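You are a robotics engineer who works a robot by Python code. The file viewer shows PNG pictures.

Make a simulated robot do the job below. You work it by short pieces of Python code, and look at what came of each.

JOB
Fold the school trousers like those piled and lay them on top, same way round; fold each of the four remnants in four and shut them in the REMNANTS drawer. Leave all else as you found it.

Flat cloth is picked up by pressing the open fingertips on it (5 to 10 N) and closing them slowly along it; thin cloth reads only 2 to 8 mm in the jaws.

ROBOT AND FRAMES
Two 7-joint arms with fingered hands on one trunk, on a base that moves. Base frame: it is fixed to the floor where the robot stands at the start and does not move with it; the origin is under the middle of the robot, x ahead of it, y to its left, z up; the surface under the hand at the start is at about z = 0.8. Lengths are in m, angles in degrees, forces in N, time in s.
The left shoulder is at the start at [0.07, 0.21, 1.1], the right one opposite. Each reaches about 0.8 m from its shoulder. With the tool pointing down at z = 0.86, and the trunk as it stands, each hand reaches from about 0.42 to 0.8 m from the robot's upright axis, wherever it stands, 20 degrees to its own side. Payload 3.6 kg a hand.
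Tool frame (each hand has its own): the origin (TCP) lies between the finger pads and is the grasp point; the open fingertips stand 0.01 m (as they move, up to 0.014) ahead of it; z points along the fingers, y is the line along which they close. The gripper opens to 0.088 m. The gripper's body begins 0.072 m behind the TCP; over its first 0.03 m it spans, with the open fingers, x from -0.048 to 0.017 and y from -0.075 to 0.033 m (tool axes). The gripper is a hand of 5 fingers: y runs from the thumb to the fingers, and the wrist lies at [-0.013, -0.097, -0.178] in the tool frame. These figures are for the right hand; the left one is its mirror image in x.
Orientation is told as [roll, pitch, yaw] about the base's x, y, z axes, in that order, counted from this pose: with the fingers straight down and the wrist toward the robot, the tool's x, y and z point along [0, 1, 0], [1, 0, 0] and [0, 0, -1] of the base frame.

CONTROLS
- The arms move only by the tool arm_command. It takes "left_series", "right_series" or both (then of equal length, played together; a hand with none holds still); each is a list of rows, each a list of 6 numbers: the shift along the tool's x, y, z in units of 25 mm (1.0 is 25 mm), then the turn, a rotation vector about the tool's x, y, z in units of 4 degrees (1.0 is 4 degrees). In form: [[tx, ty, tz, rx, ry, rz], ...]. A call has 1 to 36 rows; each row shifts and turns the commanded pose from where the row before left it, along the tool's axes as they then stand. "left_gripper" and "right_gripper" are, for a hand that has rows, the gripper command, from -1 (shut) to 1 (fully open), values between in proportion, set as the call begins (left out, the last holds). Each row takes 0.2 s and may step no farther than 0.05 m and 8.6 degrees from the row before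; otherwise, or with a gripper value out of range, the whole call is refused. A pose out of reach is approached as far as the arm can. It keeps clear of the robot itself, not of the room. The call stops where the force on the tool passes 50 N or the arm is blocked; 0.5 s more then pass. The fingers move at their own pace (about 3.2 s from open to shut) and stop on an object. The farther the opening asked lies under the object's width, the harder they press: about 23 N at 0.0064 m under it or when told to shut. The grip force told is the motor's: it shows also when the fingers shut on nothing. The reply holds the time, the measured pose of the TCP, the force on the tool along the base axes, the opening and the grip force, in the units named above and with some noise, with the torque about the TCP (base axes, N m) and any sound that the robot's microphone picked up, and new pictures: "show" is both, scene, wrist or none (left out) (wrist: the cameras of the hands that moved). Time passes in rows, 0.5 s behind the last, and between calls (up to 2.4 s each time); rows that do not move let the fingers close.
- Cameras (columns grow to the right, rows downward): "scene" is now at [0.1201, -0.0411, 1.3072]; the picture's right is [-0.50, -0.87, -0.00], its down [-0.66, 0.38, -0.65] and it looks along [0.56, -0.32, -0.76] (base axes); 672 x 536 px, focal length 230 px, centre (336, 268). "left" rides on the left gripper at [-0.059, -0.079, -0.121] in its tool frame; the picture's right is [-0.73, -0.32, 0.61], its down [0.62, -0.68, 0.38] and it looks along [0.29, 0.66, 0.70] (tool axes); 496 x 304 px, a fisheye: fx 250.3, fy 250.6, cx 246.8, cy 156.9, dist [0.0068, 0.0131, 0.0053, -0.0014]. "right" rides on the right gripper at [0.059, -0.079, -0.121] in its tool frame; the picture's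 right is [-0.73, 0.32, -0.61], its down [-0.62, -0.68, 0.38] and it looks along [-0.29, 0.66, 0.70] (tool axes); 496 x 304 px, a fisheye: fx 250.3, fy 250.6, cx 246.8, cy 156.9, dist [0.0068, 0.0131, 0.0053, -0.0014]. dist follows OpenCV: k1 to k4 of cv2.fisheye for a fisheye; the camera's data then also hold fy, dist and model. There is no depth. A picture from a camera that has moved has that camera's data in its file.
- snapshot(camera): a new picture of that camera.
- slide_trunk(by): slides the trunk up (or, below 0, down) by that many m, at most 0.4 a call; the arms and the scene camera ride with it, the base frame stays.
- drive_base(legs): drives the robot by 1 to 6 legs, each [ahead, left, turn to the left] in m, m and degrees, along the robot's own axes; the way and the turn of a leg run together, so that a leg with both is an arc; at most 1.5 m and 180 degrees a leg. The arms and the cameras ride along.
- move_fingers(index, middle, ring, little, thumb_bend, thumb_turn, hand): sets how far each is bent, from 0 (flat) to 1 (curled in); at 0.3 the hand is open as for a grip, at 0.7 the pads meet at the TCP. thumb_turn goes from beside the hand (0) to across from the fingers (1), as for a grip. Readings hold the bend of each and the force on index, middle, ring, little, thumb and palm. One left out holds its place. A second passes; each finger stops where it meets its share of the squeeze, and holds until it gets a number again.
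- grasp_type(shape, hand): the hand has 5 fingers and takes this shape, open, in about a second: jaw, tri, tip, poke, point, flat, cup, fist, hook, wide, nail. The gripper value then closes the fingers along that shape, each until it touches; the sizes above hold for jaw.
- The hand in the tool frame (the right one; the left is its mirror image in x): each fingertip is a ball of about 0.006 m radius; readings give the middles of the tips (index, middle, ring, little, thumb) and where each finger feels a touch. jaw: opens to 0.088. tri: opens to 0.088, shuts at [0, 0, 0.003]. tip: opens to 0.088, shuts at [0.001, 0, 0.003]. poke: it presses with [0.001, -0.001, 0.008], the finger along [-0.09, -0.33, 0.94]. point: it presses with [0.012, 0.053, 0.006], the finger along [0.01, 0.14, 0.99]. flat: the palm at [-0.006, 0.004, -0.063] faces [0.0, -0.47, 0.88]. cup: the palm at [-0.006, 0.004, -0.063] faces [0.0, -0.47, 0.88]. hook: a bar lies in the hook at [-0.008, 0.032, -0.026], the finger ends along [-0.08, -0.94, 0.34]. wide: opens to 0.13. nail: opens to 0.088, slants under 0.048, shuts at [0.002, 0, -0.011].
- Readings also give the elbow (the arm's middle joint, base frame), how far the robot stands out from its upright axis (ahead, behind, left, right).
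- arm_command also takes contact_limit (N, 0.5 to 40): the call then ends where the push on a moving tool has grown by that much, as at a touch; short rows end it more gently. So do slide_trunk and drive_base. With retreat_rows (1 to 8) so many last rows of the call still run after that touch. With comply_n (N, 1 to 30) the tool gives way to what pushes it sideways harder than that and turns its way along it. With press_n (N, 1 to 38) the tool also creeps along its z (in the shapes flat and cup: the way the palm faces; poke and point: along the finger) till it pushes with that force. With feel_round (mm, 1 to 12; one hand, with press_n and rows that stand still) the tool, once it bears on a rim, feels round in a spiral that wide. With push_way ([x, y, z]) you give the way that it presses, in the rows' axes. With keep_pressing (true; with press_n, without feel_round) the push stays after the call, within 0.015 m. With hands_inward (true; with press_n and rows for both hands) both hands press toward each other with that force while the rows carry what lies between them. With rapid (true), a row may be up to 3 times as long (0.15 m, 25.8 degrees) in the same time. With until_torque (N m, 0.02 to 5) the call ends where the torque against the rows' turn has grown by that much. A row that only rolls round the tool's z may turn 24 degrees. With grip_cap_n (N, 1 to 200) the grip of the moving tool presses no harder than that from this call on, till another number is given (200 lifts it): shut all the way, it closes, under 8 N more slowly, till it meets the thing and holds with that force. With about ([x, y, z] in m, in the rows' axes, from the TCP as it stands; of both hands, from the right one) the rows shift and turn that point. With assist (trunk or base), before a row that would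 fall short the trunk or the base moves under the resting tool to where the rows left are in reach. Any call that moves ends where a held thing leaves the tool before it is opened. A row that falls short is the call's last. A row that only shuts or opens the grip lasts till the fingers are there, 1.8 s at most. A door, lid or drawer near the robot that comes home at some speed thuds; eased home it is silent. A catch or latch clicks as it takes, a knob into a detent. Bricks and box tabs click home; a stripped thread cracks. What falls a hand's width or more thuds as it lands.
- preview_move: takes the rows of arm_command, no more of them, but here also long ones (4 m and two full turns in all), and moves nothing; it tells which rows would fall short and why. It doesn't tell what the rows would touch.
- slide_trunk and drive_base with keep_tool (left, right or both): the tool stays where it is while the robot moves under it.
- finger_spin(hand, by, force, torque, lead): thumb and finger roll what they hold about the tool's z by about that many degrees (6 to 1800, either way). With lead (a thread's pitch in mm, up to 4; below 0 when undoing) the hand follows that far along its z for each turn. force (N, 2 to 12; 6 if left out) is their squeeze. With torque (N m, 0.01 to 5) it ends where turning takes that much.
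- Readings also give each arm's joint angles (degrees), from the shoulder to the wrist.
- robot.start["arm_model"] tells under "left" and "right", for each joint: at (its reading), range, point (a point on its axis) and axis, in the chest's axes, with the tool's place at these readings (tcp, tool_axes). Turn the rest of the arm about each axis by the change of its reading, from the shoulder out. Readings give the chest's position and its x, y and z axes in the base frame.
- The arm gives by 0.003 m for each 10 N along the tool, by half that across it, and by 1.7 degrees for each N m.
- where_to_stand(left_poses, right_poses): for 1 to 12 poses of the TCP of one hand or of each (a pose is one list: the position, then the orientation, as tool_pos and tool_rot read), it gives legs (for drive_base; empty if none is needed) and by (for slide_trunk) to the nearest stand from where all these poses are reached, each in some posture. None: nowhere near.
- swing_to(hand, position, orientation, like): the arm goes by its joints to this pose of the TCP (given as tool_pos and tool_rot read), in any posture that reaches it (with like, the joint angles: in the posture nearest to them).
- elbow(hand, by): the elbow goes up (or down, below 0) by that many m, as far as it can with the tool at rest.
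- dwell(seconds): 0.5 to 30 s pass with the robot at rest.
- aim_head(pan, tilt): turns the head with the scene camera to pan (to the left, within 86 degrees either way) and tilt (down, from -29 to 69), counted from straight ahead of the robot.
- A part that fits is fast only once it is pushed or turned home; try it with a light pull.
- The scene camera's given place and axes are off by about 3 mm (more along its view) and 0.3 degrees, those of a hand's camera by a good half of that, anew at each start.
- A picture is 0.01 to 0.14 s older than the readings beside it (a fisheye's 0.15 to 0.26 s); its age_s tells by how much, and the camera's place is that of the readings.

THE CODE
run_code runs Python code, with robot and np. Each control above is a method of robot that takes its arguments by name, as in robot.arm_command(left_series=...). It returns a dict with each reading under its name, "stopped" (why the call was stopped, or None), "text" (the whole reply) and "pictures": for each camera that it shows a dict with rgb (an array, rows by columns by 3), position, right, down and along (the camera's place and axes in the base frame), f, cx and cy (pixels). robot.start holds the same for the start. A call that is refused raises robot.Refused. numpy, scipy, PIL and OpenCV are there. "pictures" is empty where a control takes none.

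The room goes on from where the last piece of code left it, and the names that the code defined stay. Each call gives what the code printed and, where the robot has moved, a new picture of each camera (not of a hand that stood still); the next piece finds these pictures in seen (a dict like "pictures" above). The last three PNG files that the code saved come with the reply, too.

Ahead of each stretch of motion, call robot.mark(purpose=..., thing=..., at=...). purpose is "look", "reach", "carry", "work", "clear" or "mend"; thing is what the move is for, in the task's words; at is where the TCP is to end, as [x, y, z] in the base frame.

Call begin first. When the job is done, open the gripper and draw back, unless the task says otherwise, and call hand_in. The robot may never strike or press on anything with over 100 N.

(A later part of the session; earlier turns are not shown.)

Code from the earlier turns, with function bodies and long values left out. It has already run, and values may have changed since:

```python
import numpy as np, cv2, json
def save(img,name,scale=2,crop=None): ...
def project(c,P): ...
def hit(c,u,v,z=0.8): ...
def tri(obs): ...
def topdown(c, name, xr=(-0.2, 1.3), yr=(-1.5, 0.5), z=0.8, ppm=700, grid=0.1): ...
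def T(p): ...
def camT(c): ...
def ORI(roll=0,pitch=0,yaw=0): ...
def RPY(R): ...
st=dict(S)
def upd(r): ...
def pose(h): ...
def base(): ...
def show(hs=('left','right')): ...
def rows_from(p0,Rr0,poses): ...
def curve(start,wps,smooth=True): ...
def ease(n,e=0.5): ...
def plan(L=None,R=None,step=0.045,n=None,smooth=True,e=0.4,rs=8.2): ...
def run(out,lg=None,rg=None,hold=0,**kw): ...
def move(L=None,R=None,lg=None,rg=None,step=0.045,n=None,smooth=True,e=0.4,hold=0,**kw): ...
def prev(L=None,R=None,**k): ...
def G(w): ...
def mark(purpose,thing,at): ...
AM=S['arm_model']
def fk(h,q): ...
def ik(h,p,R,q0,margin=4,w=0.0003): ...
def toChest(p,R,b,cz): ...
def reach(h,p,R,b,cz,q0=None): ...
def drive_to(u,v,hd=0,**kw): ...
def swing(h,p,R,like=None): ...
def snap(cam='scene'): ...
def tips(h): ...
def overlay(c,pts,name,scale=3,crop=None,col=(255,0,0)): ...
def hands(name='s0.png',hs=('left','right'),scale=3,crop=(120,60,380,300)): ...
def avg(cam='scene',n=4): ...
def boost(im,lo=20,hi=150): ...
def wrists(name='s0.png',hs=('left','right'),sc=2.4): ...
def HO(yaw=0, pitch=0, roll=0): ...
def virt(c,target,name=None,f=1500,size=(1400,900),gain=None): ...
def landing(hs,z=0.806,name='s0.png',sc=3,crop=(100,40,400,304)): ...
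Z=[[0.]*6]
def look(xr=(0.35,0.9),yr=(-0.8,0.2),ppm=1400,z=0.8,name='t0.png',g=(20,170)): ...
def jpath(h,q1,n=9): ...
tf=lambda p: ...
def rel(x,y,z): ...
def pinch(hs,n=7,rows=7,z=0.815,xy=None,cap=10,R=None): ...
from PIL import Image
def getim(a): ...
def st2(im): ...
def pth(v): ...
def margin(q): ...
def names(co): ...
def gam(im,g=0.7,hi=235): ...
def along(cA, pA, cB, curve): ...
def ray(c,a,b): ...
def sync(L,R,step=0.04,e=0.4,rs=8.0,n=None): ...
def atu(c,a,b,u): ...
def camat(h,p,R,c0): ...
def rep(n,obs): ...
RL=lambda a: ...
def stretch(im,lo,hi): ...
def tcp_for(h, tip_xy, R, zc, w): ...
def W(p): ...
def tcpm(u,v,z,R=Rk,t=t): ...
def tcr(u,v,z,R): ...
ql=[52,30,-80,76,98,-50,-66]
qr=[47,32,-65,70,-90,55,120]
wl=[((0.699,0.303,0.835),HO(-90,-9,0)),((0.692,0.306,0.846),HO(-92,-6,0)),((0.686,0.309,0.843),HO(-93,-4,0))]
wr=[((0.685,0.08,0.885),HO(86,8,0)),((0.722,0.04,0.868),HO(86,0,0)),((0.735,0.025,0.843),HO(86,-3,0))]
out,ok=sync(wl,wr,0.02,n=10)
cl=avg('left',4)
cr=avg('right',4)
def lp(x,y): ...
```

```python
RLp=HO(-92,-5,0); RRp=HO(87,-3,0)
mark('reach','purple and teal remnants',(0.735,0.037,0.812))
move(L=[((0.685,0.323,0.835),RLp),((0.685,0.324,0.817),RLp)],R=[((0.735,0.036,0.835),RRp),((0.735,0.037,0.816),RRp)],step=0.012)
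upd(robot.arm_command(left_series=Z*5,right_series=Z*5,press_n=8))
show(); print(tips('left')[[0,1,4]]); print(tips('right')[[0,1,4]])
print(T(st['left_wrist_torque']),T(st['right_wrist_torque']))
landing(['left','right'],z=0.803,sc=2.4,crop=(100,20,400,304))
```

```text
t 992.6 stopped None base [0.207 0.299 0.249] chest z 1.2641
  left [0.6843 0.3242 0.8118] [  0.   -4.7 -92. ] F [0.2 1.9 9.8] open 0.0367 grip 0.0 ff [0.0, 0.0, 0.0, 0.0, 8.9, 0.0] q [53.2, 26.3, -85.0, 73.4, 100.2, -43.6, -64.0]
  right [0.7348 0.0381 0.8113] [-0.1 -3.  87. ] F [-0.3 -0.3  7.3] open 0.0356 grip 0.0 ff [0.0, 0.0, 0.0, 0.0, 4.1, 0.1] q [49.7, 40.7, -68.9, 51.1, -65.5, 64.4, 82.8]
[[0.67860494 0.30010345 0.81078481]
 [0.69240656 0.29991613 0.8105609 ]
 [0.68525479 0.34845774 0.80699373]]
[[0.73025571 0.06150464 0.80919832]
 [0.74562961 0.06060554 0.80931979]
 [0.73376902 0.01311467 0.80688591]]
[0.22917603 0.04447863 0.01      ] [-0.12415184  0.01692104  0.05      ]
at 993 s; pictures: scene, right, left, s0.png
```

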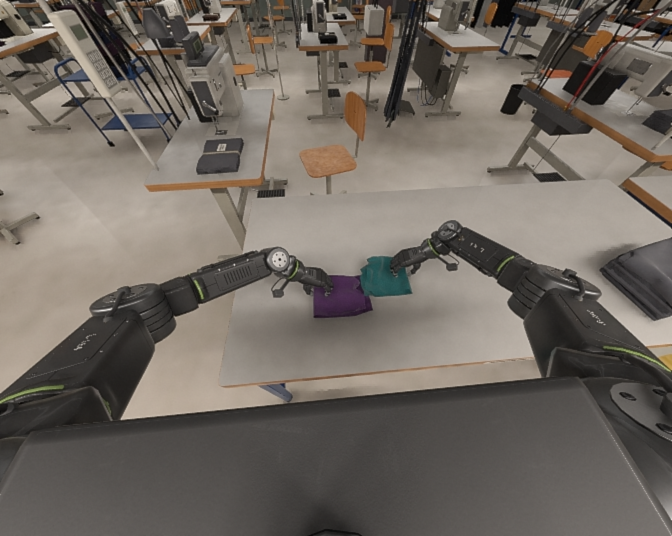

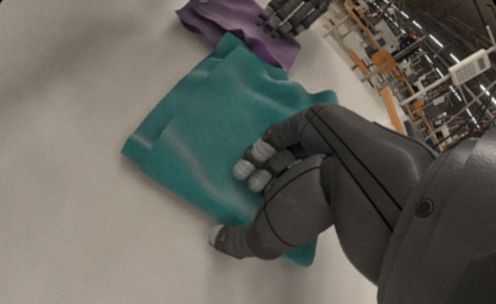

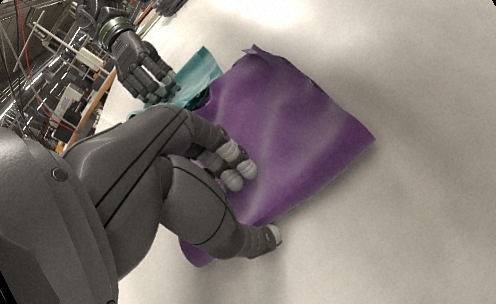

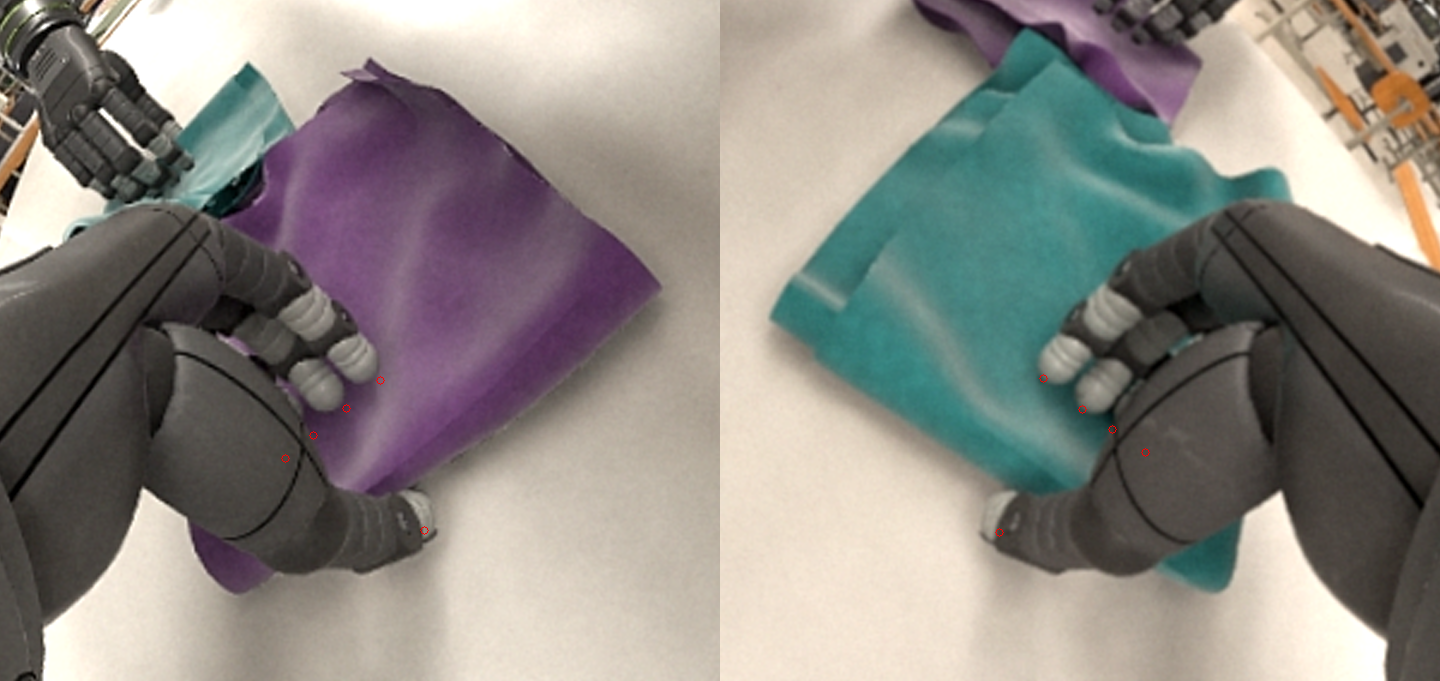

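```python
def rowsd(h,d,n):
    Rm=pose(h)[1]; v=Rm.T@np.array(d)/0.025/n
    return [[float(v[0]),float(v[1]),float(v[2]),0.,0.,0.] for _ in range(n)]
upd(robot.arm_command(left_series=rowsd('left',(0,-0.018,0),7)+Z*3,right_series=rowsd('right',(0,0.018,0),7)+Z*3,left_gripper=-1,right_gripper=-1,press_n=8,grip_cap_n=13))
show(); print(st['left_fingertips']); print(st['right_fingertips'])
pl,_=pose('left'); pr,_=pose('right')
mark('carry','purple and teal remnants',(0.32,-0.937,0.715))
move(L=[((pl[0],pl[1]-0.004,0.855),HO(-92,0,0))],R=[((pr[0],pr[1]+0.004,0.855),HO(87,0,0))],step=0.014)
show(); print(st['left_fingertips']); print(st['right_fingertips'])
wrists(sc=2)
cs=avg('scene',6); virt(cs,np.array([0.71,0.18,0.83]),'v2.png',f=2000,size=(1200,700),gain=(10,130));
```

```text
t 995.3 stopped None base [0.207 0.299 0.149] chest z 1.2639
  left [0.6846 0.3066 0.8133] [  0.1  -4.7 -92.1] F [0.2 3.2 8. ] open 0.0 grip 12.8 ff [0.0, 0.0, 0.1, 0.0, 0.1, 0.0] q [53.6, 24.0, -85.3, 72.6, 98.9, -43.2, -62.0]
  right [0.7349 0.0561 0.8124] [-0.2 -3.1 87. ] F [ 0.  -1.5  6.1] open 0.0 grip 13.2 ff [0.0, 0.0, 0.1, 0.0, 0.0, 0.0] q [49.7, 40.4, -69.6, 54.1, -66.4, 62.6, 85.7]
[[-0.0033, -0.0016, 0.0017], [0.0092, 0.0004, 0.0023], [0.0238, -0.0004, 0.0004], [0.0351, 0.0005, -0.0111], [0.0011, -0.0138, 0.0032]]
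[[0.0046, 0.0014, 0.0027], [-0.0087, 0.002, 0.0027], [-0.0226, -0.001, 0.0004], [-0.036, -0.0003, -0.0095], [0.0, -0.0113, 0.0032]]
t 996.8 stopped None base [0.207 0.299 0.149] chest z 1.2639
  left [0.6846 0.3024 0.8519] [ -0.1   0.  -92. ] F [-0.5  0.4  0.3] open 0.0 grip 13.3 ff [0.1, 0.0, 0.0, 0.0, 0.0, 0.1] q [59.8, 25.1, -88.2, 80.3, 92.1, -46.3, -48.1]
  right [0.7352 0.0603 0.8516] [ 0.   0.  87.1] F [0.1 0.1 0. ] open 0.0 grip 13.0 ff [0.0, 0.0, 0.0, 0.0, 0.0, 0.0] q [53.4, 45.4, -71.9, 65.7, -70.6, 62.1, 96.5]
[[-0.0033, -0.0016, 0.0017], [0.0092, -0.0011, 0.0016], [0.0246, -0.001, -0.0005], [0.0351, 0.0005, -0.0111], [0.0011, -0.0138, 0.0032]]
[[0.0106, 0.0013, 0.0034], [-0.01, 0.002, 0.0031], [-0.0232, -0.0002, 0.0008], [-0.036, -0.0003, -0.0095], [0.002, -0.0113, 0.0032]]
at 997 s; pictures: scene, right, left, s0.png, v2.png
```

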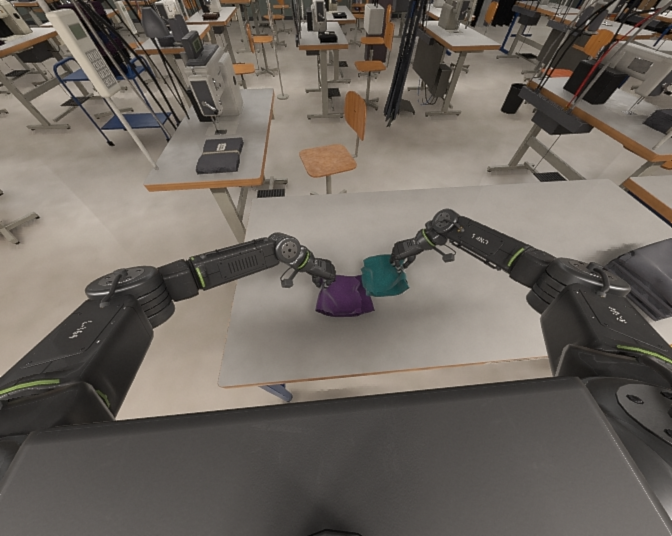

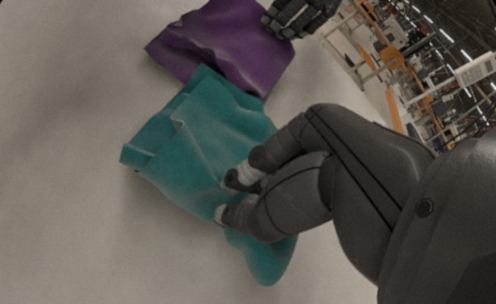

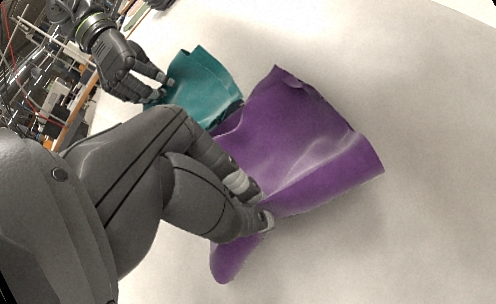

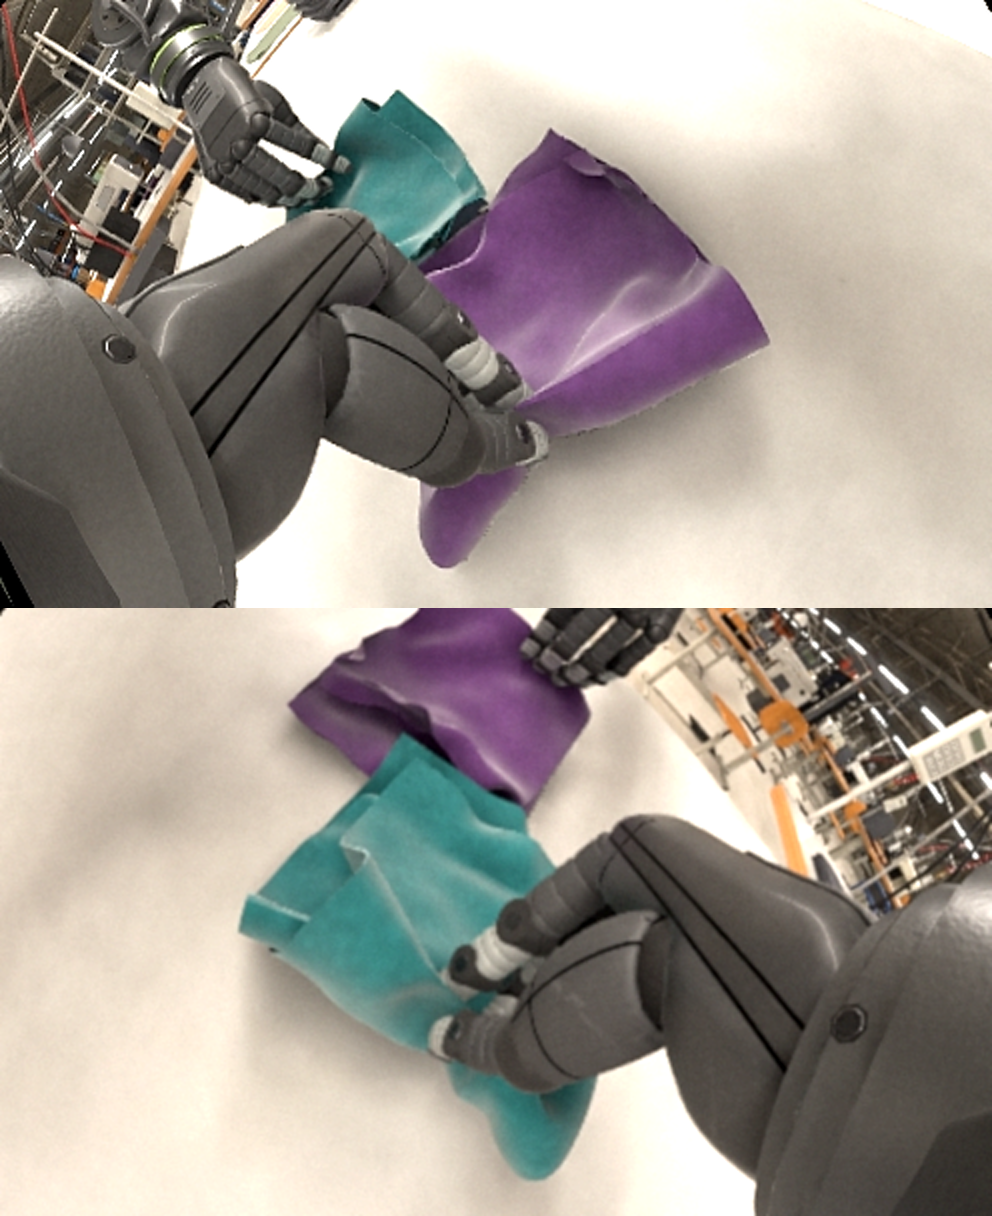

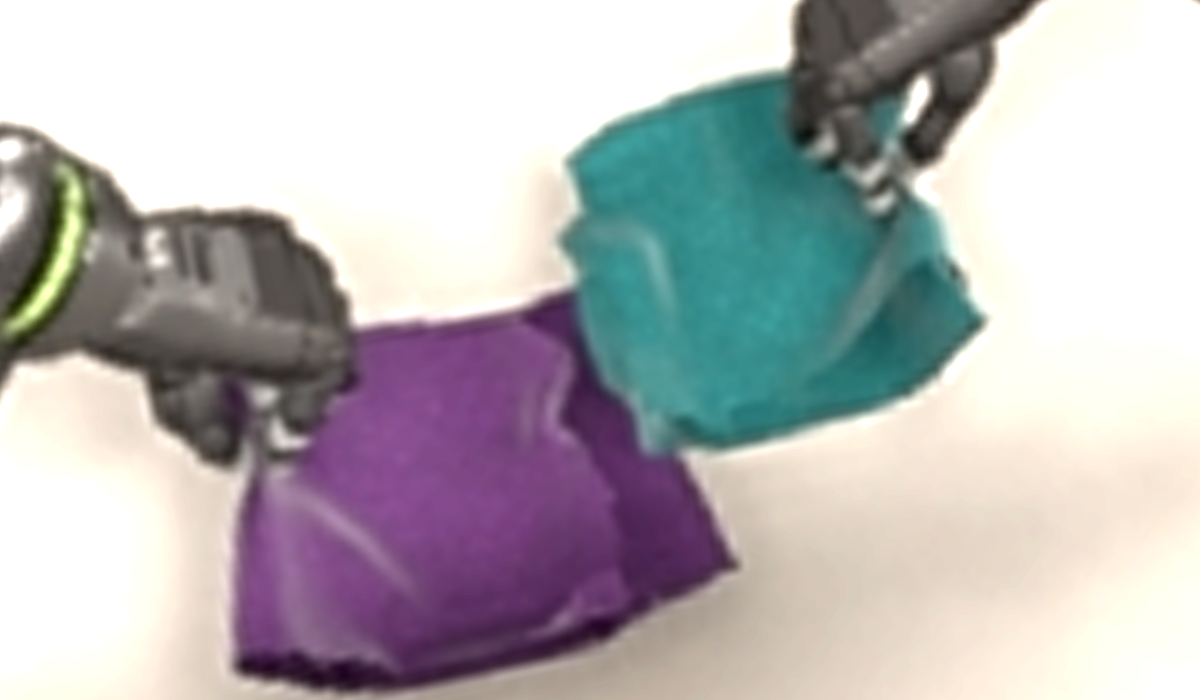

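```python
wl=[((0.68,0.30,0.89),HO(-91,3,0)),((0.668,0.31,0.935),HO(-90,5,0))]
wr=[((0.729,0.072,0.89),HO(88,3,0)),((0.716,0.088,0.935),HO(89,5,0))]
out,ok=sync(wl,wr,0.016)
if ok:
    run(out)
    show(); print(st['left_fingertips']); print(st['right_fingertips'])
    wrists(sc=2)
    cs=avg('scene',6); virt(cs,np.array([0.69,0.2,0.88]),'v2.png',f=2000,size=(1200,700),gain=(10,130));
```

```text
7 rows; dist [0.243 0.239 0.234 0.23  0.228 0.227 0.227] every row is in reach
t 999.1 stopped None base [0.207 0.299 0.149] chest z 1.2632
  left [0.6684 0.3104 0.9353] [ -0.4   5.1 -90.2] F [-0.4 -0.3  0.3] open 0.0 grip 12.8 ff [0.1, 0.0, 0.0, 0.1, 0.0, 0.0] q [70.2, 30.0, -89.5, 96.0, 87.0, -53.8, -28.8]
  right [0.7166 0.0878 0.9351] [ 0.2  4.9 88.6] F [ 0.   0.2 -0.2] open 0.0 grip 13.0 ff [0.0, 0.0, 0.0, 0.1, 0.0, 0.1] q [61.9, 51.8, -74.3, 86.2, -77.9, 65.6, 116.4]
[[-0.0033, -0.0016, 0.0017], [0.0092, -0.0011, 0.0016], [0.0246, -0.001, -0.0005], [0.0351, 0.0005, -0.0111], [0.0012, -0.0145, 0.0032]]
[[0.0106, 0.0013, 0.0034], [-0.009, 0.002, 0.0032], [-0.0232, -0.0002, 0.0008], [-0.036, -0.0003, -0.0095], [0.002, -0.0113, 0.0032]]
at 999 s; pictures: scene, right, left, s0.png, v2.png
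```

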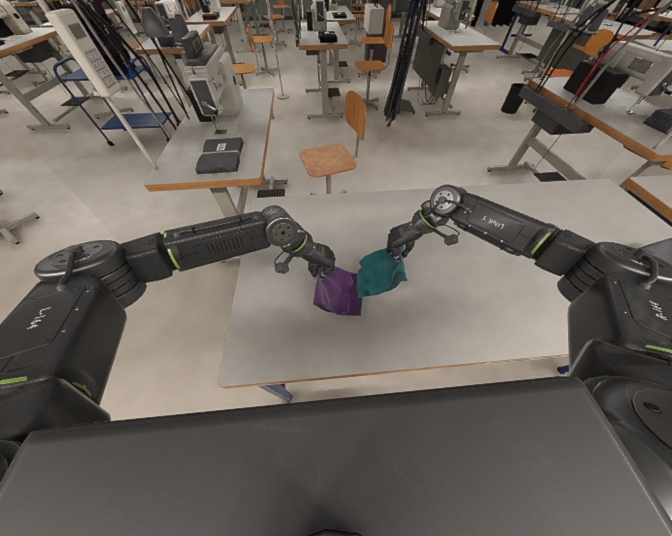

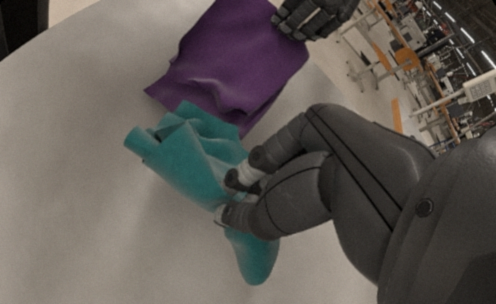

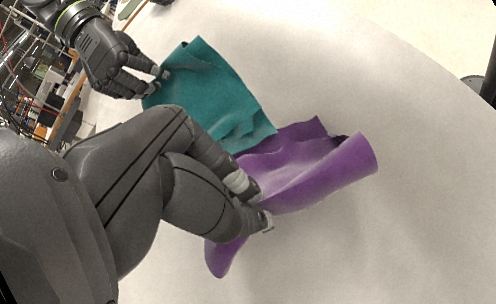

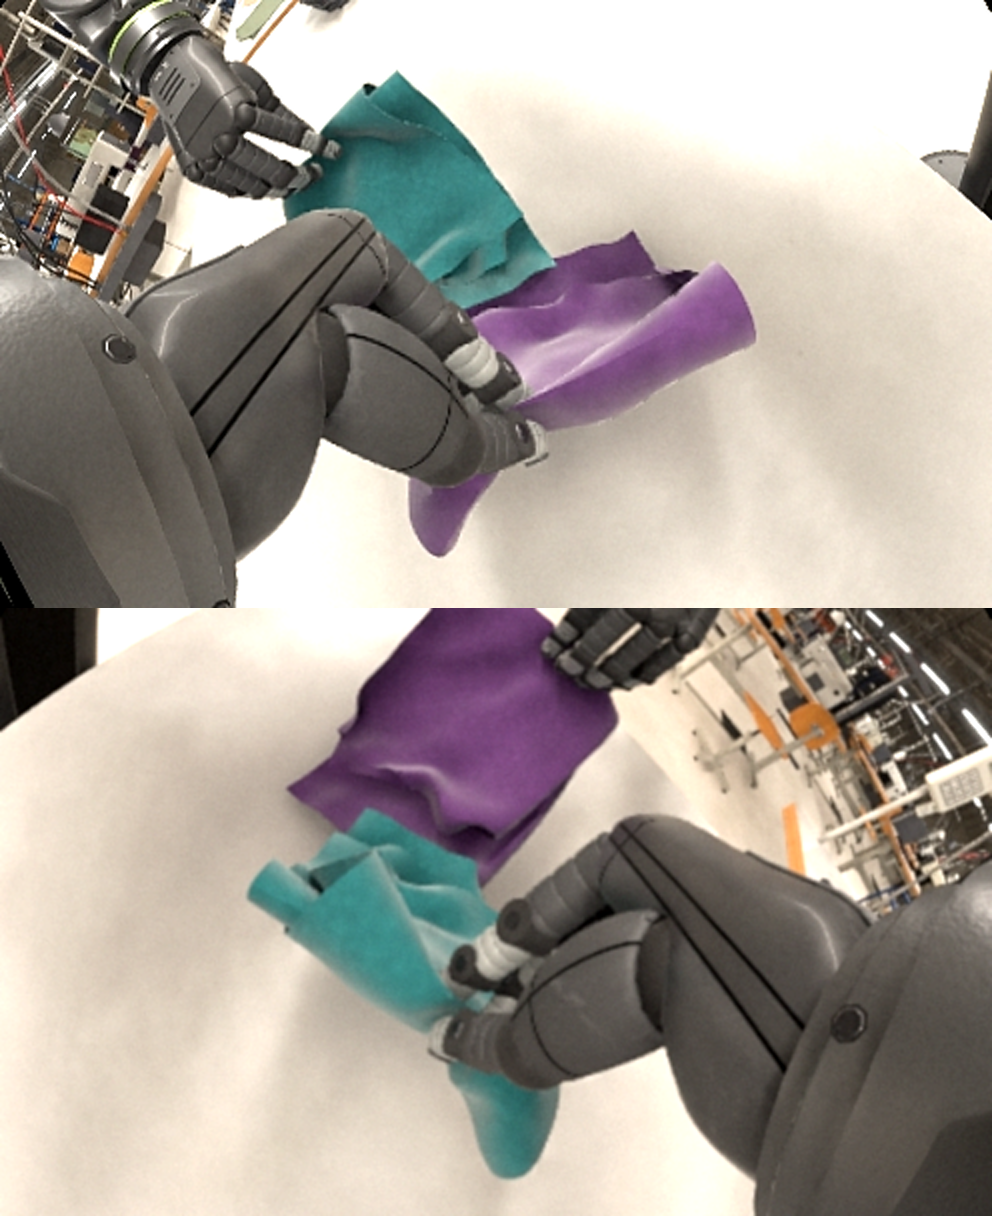

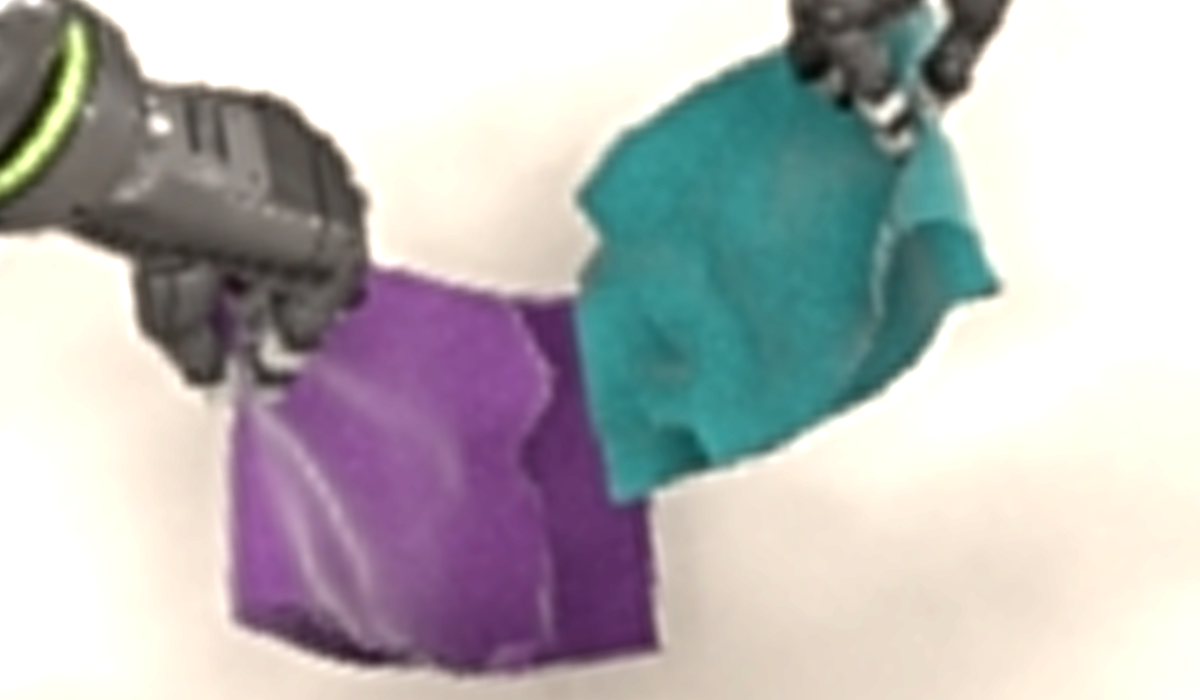

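```python
cl=avg('left',3); cr=avg('right',3)
vv=virt(cs,np.array([0.69,0.2,0.88]),None,f=2000,size=(1200,700))
print('P corner',tri([(cl,633/2,232/2),(cr,290/2,(790-608)/2),(vv,658,650)]))
print('T corner',tri([(cl,554/2,264/2),(cr,366/2,(810-608)/2),(vv,615,497)]))
print('P far low',tri([(cr,484/2,(885-608)/2),(vv,578,297)]))
wl=[((0.61,0.41,0.955),HO(-90,5,0))]; wr=[((0.658,0.188,0.955),HO(89,5,0))]
out,ok=sync(wl,wr,0.02)
```

```text
P corner (array([0.60793885, 0.20103517, 0.80842166]), [array([-3.7,  4.1]), array([4.1, 2.1]), array([ 1.6, -2.7])])
T corner (array([0.65122734, 0.20288441, 0.83860285]), [array([-1.9,  1.9]), array([3.2, 0.8]), array([6.7, 7.2])])
P far low (array([0.72538816, 0.19771284, 0.85889018]), [array([1.3, 0.2]), array([1.8, 3.4])])
8 rows; dist [0.228 0.228 0.228 0.227 0.227 0.227 0.227 0.227] every row is in reach
at 999 s; pictures: scene
```

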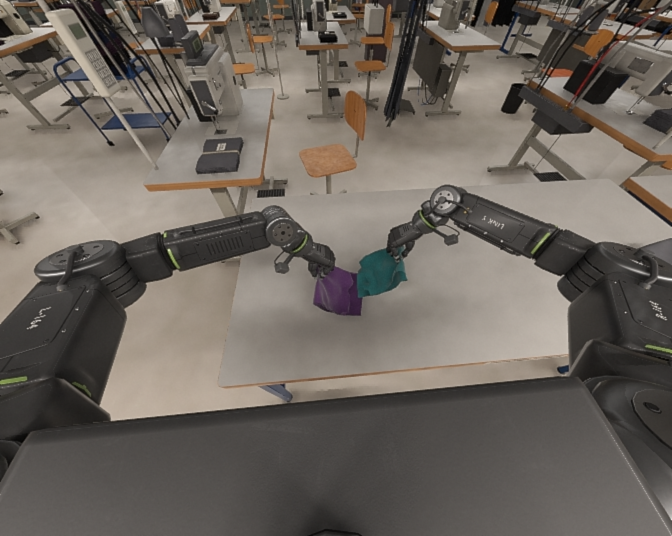

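```python
wl=[((0.655,0.335,0.955),HO(-90,5,0)),((0.612,0.41,0.96),HO(-90,5,0))]; wr=[((0.703,0.112,0.955),HO(89,5,0)),((0.66,0.187,0.96),HO(89,5,0))]
out,ok=sync(wl,wr,0.018)
if ok:
    run(out)
    show()
    if st['left_grasp_force']>9 and st['right_grasp_force']>9:
        r=drive_to(-0.14,-0.22,0)
        show(); print(st['left_fingertips'][4],st['right_fingertips'][4])
        cs=avg('scene',3); Image.fromarray(boost(cs['rgb'],5,190)).resize((1344,1072),Image.BICUBIC).save('v2.png')
```

```text
8 rows; dist [0.228 0.228 0.228 0.228 0.228 0.228 0.228 0.228] every row is in reach
t 1001.3 stopped None base [0.207 0.299 0.149] chest z 1.2626
  left [0.6116 0.4104 0.9585] [  0.1   4.6 -90.2] F [ 0.1 -0.2  0.7] open 0.0 grip 12.9 ff [0.0, 0.0, 0.0, 0.0, 0.0, 0.0] q [70.3, 52.3, -89.1, 116.6, 88.7, -53.4, -31.2]
  right [0.6596 0.1873 0.9598] [ 0.3  5.1 89.1] F [ 0.2 -0.2 -0.5] open 0.0 grip 12.9 ff [0.0, 0.0, 0.0, 0.1, 0.0, 0.0] q [63.5, 49.1, -77.1, 105.7, -88.8, 61.6, 140.7]
t 1004.7 stopped None base [-0.138 -0.212 -0.151] chest z 1.2626
  left [ 0.2622 -0.1106  0.9597] [  0.1   4.7 -90.4] F [-0.4 -0.5  0.7] open 0.0 grip 12.4 ff [0.0, 0.0, 0.0, 0.0, 0.1, 0.1] q [70.3, 52.2, -89.1, 116.4, 88.8, -53.5, -31.4]
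  right [ 0.3091 -0.3331  0.9603] [ 0.3  4.9 88.8] F [ 0.5 -0.  -0.4] open 0.0 grip 12.4 ff [0.0, 0.0, 0.0, 0.0, 0.0, 0.1] q [63.5, 48.9, -77.1, 105.6, -88.8, 61.6, 140.7]
[0.0012, -0.0145, 0.0032] [0.002, -0.0113, 0.0032]
at 1005 s; pictures: scene, right, left, v2.png
```

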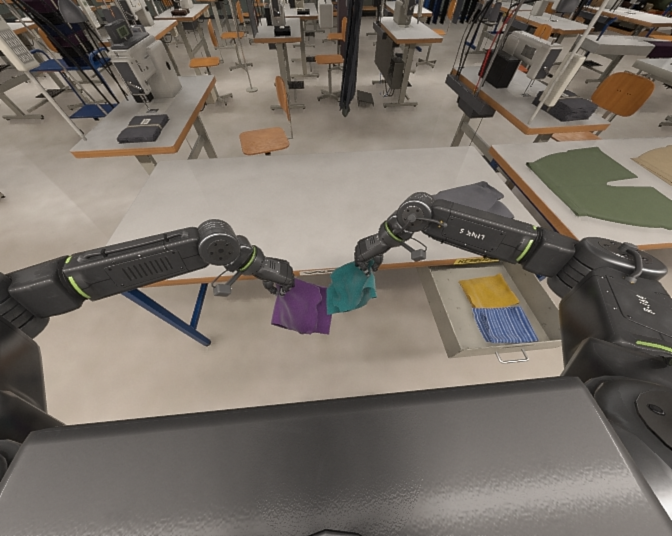

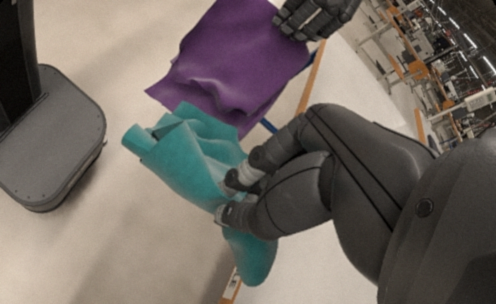

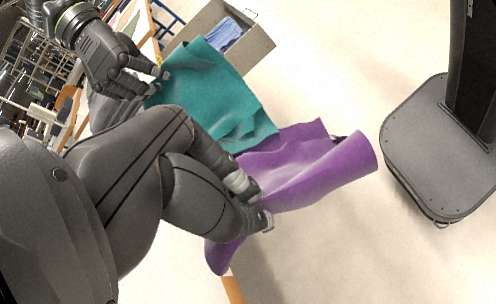

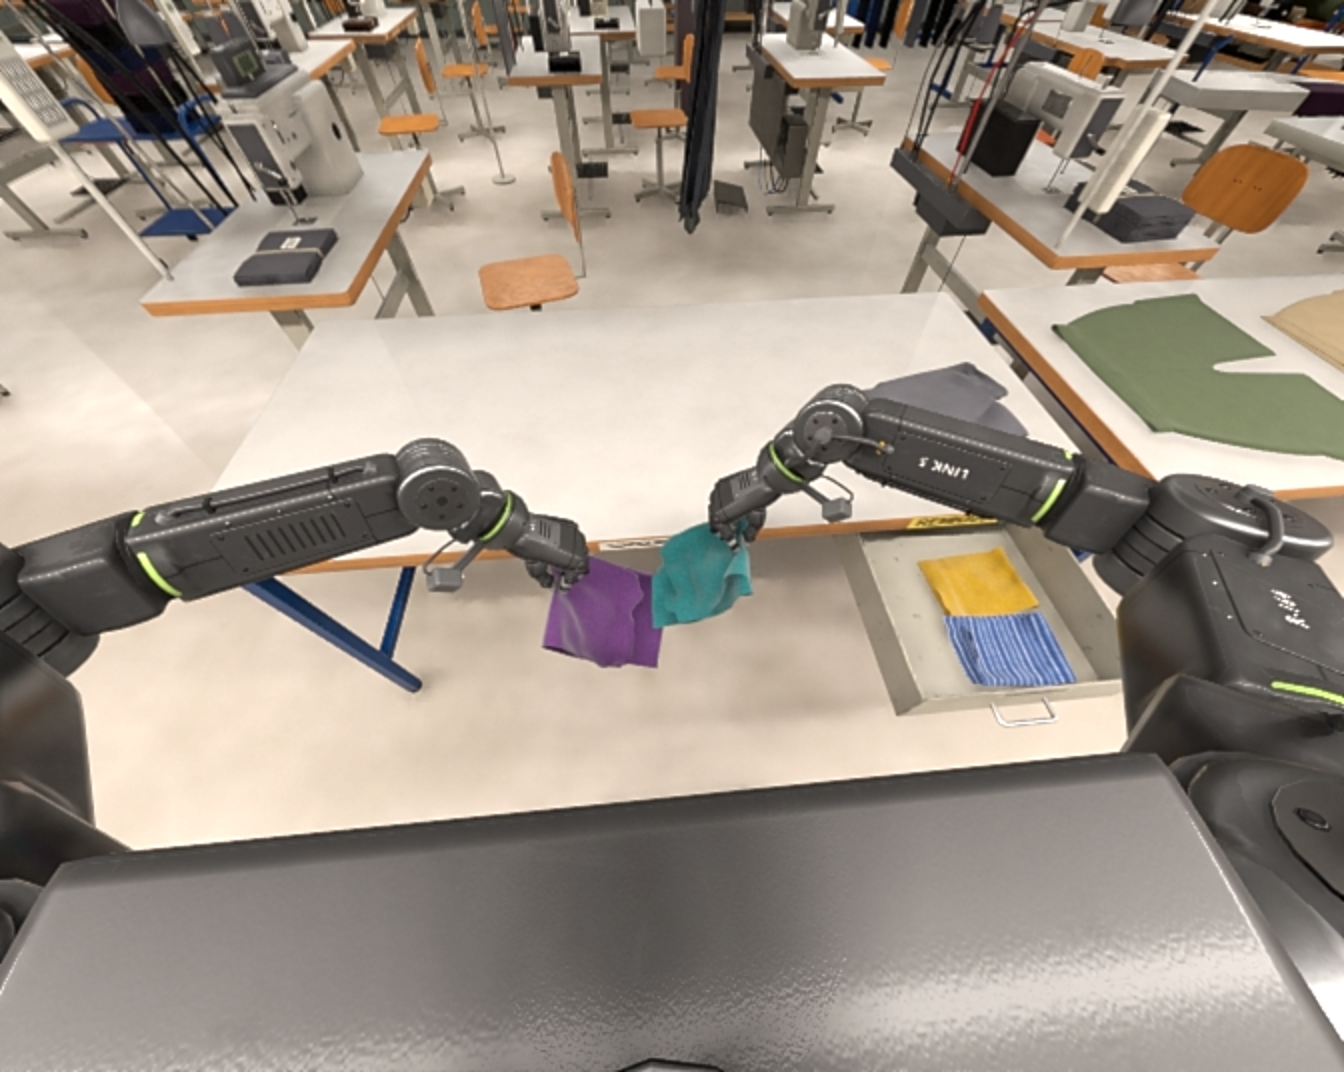

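```python
csA=avg('scene',6)
print(st['stands out'], np.round(T(st['right_elbow']),2))
r=drive_to(-0.14,-0.80,0)
show(); print(st['left_fingertips'][4],st['right_fingertips'][4])
csB=avg('scene',6)
vA=virt(csA,np.array([0.29,-0.8,0.70]),'v0.png',f=2000,size=(1100,900),gain=(5,190))
vB=virt(csB,np.array([0.29,-0.8,0.72]),'v1.png',f=1600,size=(1100,900),gain=(5,190))
wrists(sc=2)
```

```text
[0.51, 0.27, 0.5, 0.5] [ 0.13 -0.63  1.17]
t 1009.1 stopped None base [-0.142 -0.794  0.249] chest z 1.2626
  left [ 0.2625 -0.6884  0.9589] [  0.    4.5 -90.1] F [-0.1  0.1  0.7] open 0.0 grip 12.4 ff [0.0, 0.1, 0.0, 0.1, 0.0, 0.0] q [70.4, 52.2, -89.1, 116.6, 88.7, -53.5, -31.1]
  right [ 0.3104 -0.9105  0.9601] [ 0.3  5.1 89.1] F [ 0.1 -0.3 -1. ] open 0.0 grip 12.8 ff [0.0, 0.0, 0.1, 0.0, 0.1, 0.1] q [63.5, 49.1, -77.1, 105.8, -88.8, 61.6, 140.8]
[0.0012, -0.0145, 0.0032] [0.002, -0.0113, 0.0032]
at 1009 s; pictures: scene, right, left, v0.png, v1.png, s0.png
```

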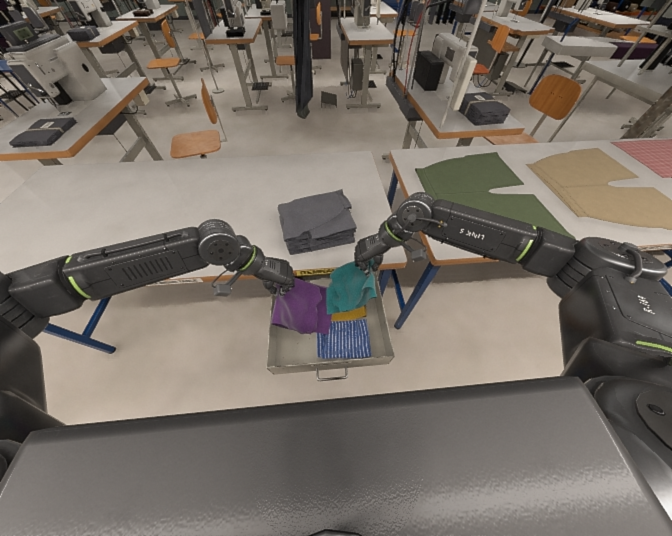

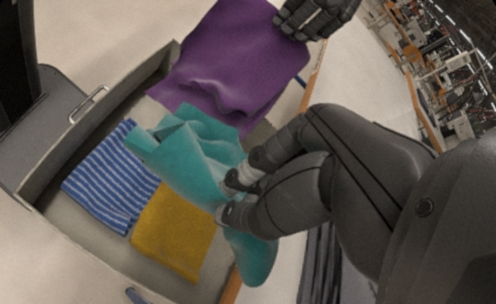

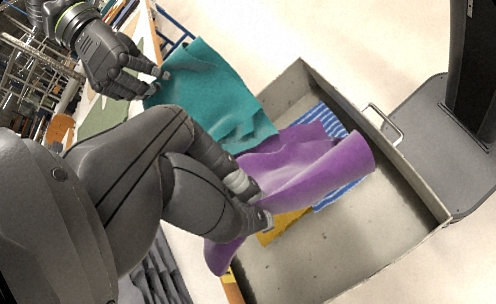

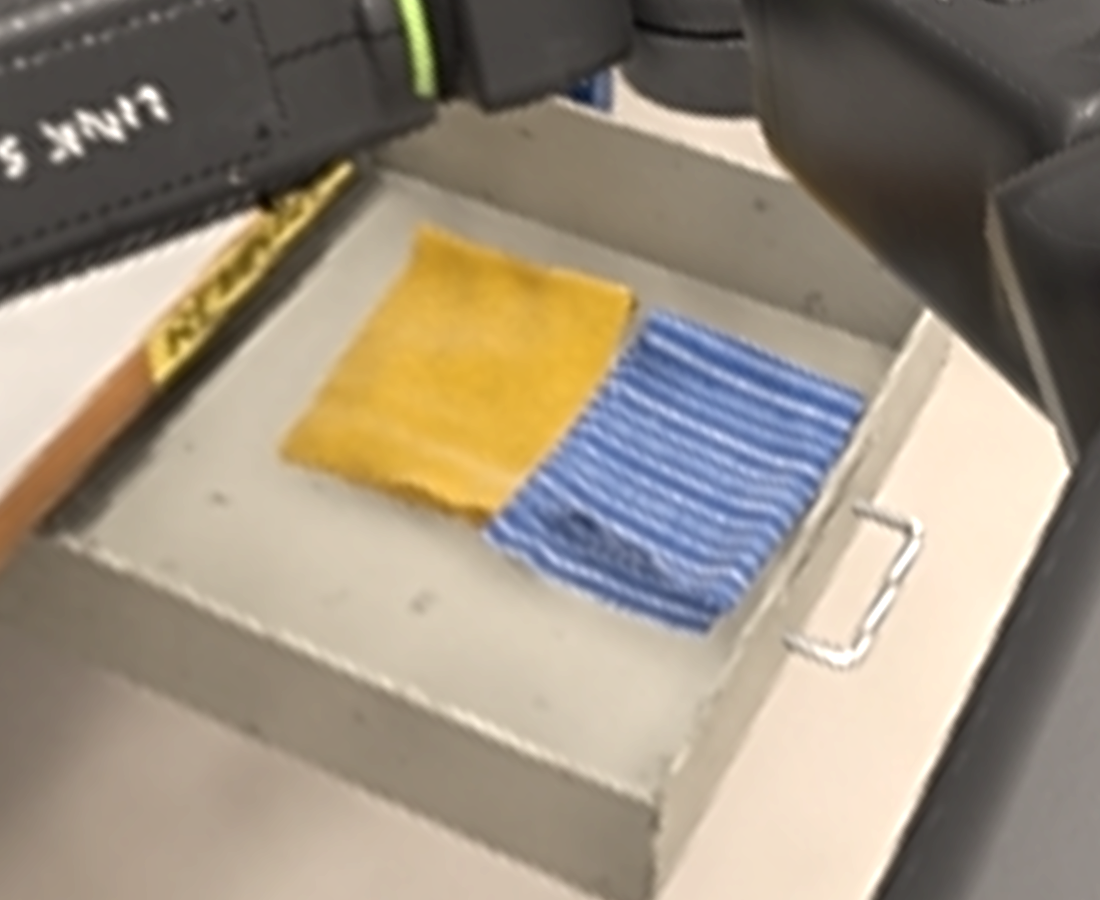

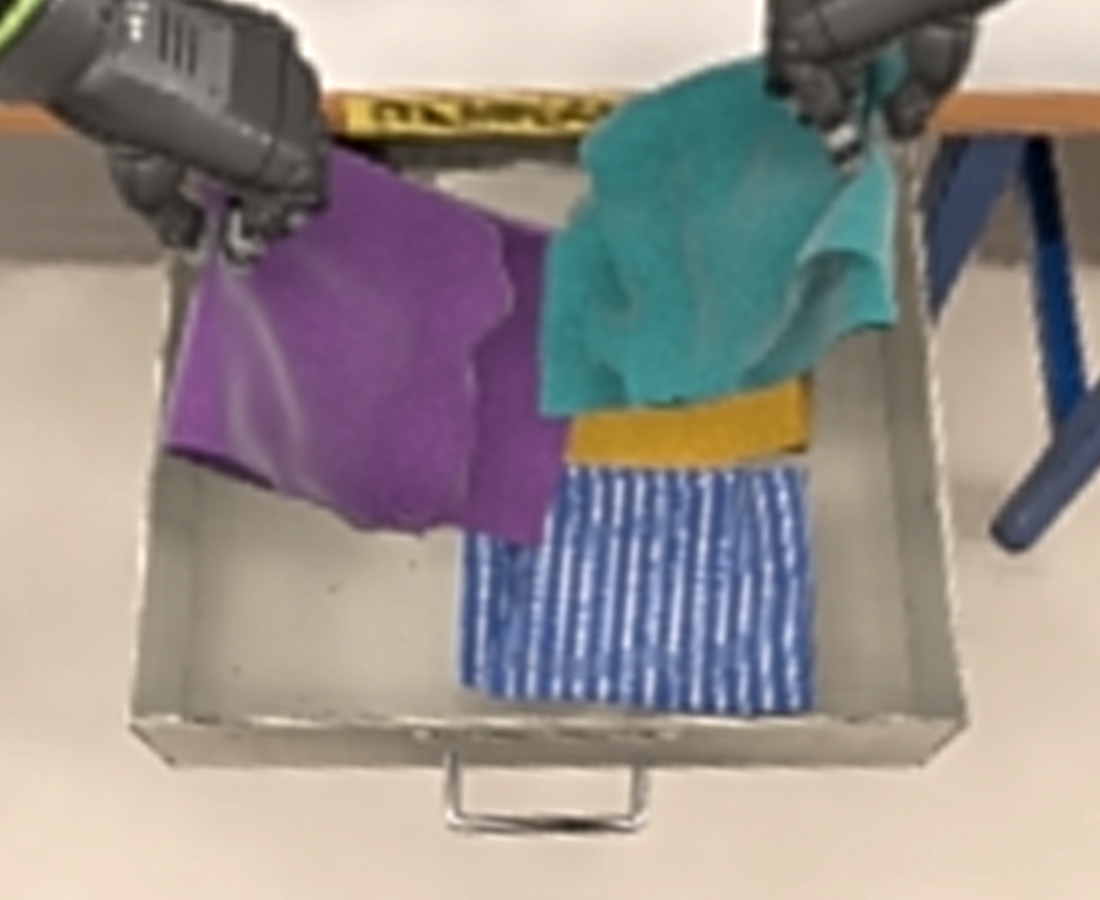

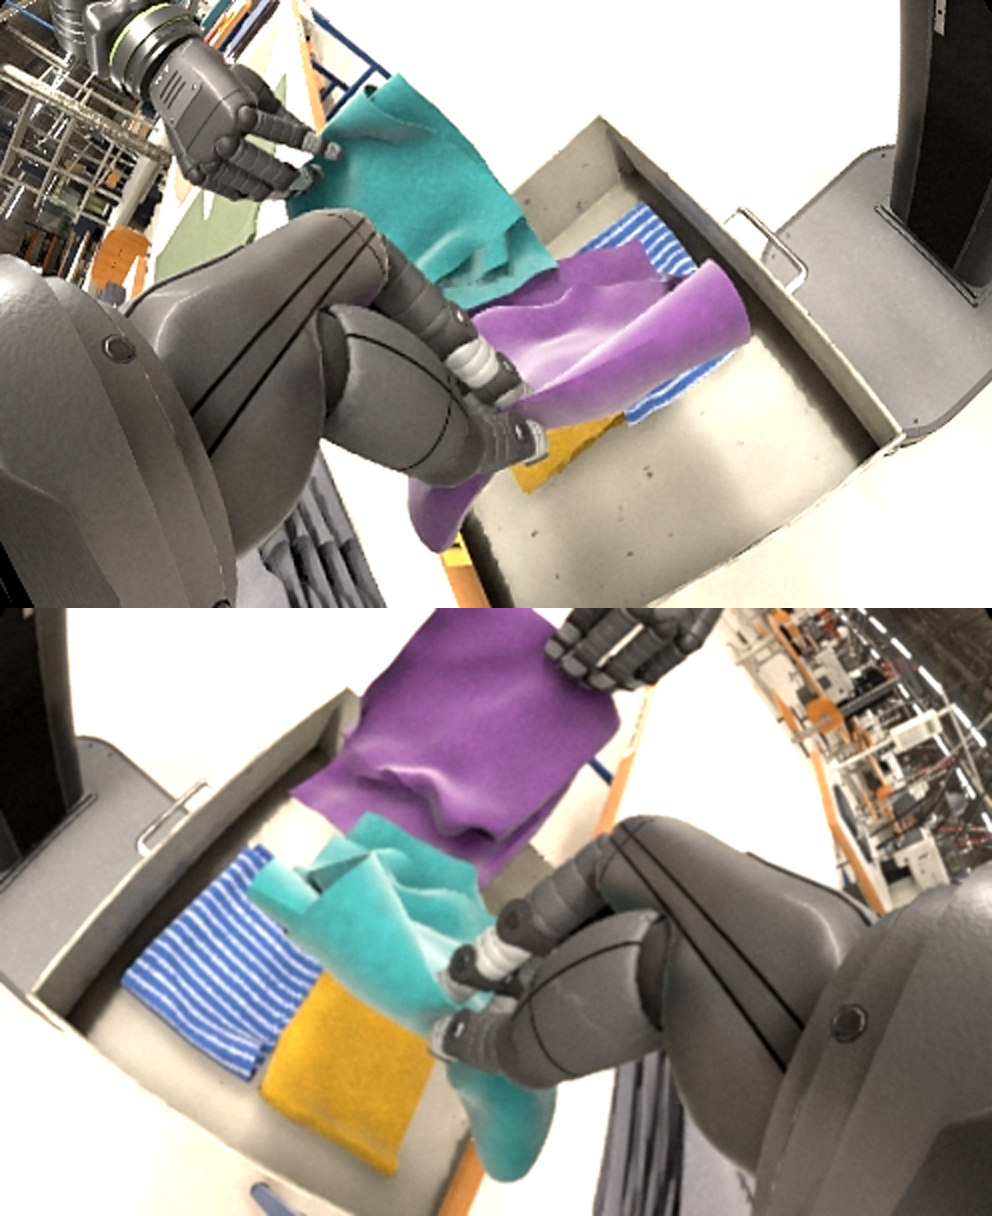

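```python
cl=avg('left',4); cr=avg('right',4)
def L2(x,y): return (cl,x/2,y/2)
def R2(x,y): return (cr,x/2,(y-608)/2)
def pr_(n,o):
    p,e=tri(o); print(n,np.round(p,4),[tuple(x) for x in e])
pr_('FL top',[(vB,133,722),L2(903,436),R2(347,688)])
pr_('FR top',[(vB,968,718),L2(600,117),R2(30,996)])
pr_('bar L',[(vB,450,823),L2(806,272),R2(204,783)])
pr_('bar R',[(vB,642,822),L2(745,209),R2(139,843)])
pr_('blue near right',[(vB,812,712),L2(641,203),R2(124,982)])
pr_('blue far right',[(vB,808,468),R2(252,1078)])
pr_('blue near left',[(vB,463,685),R2(262,846)])
for p in [(165,380),(175,270),(935,380),(918,170)]: print(p,np.round(hit(vB,*p,0.758),3))
print('table edge',np.round(hit(vB,60,100,0.801),3),np.round(hit(vB,1050,93,0.801),3))
print('T far corner',np.round(hit(cr,520/2,(1178-608)/2,0.93),3))
```

```text
FL top [ 0.1576 -0.6335  0.7656] [(np.float64(42.4), np.float64(-34.8)), (np.float64(-20.1), np.float64(-3.1)), (np.float64(3.4), np.float64(6.8))]
FR top [ 0.1596 -0.9634  0.7672] [(np.float64(-49.2), np.float64(-37.2)), (np.float64(-4.1), np.float64(7.3)), (np.float64(21.2), np.float64(-5.2))]
bar L [ 0.1241 -0.7593  0.7054] [(np.float64(14.1), np.float64(-35.2)), (np.float64(-10.0), np.float64(6.0)), (np.float64(9.2), np.float64(4.3))]
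bar R [ 0.124  -0.8358  0.7057] [(np.float64(-15.4), np.float64(-34.4)), (np.float64(-8.9), np.float64(6.7)), (np.float64(11.4), np.float64(3.3))]
blue near right [ 0.1776 -0.9161  0.6964] [(np.float64(-24.1), np.float64(-31.3)), (np.float64(-3.2), np.float64(4.2)), (np.float64(11.1), np.float64(-4.9))]
blue far right [ 0.2871 -0.9233  0.7213] [(np.float64(-11.7), np.float64(-14.0)), (np.float64(4.7), np.float64(-6.3))]
blue near left [ 0.1876 -0.7522  0.667 ] [(np.float64(-6.7), np.float64(-8.9)), (np.float64(4.8), np.float64(2.6))]
(165, 380) [ 0.311 -0.613  0.758]
(175, 270) [ 0.372 -0.613  0.758]
(935, 380) [ 0.311 -0.987  0.758]
(918, 170) [ 0.429 -0.989  0.758]
table edge [ 0.443 -0.559  0.801] [ 0.446 -1.046  0.801]
T far corner [ 0.366 -0.936  0.93 ]
at 1009 s; pictures: none, as the robot has not moved
```

```python
FL=hit(vB,133,722,0.758); FR=hit(vB,968,718,0.758); print(FL,FR)
bl=hit(vB,450,823,0.695); br=hit(vB,642,822,0.695); print(bl,br)
print(cl['position'],cr['position'])
ims=[]
for c_ in (cl,cr):
    cc=dict(c_); cc['rgb']=boost(c_['rgb'],5,200); ims.append(overlay(cc,[FL,FR,bl,br],None,2))
Image.fromarray(np.vstack(ims)).save('s0.png')
print(np.round(project(cl,np.array([FL,FR,bl,br]))*2),np.round(project(cr,np.array([FL,FR,bl,br]))*2+[0,608]))
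```

```text
[ 0.14374894 -0.61419805  0.758     ] [ 0.14500295 -0.9859976   0.758     ]
[ 0.10943807 -0.75239859  0.695     ] [ 0.10977154 -0.84329411  0.695     ]
[ 0.20348401 -0.62082981  1.0865    ] [ 0.25201379 -0.97836923  1.0876    ]
[[897. 442.]
 [595. 117.]
 [806. 283.]
 [736. 213.]] [[ 351.  689.]
 [  36. 1002.]
 [ 214.  784.]
 [ 143.  851.]]
at 1009 s; pictures: s0.png
```

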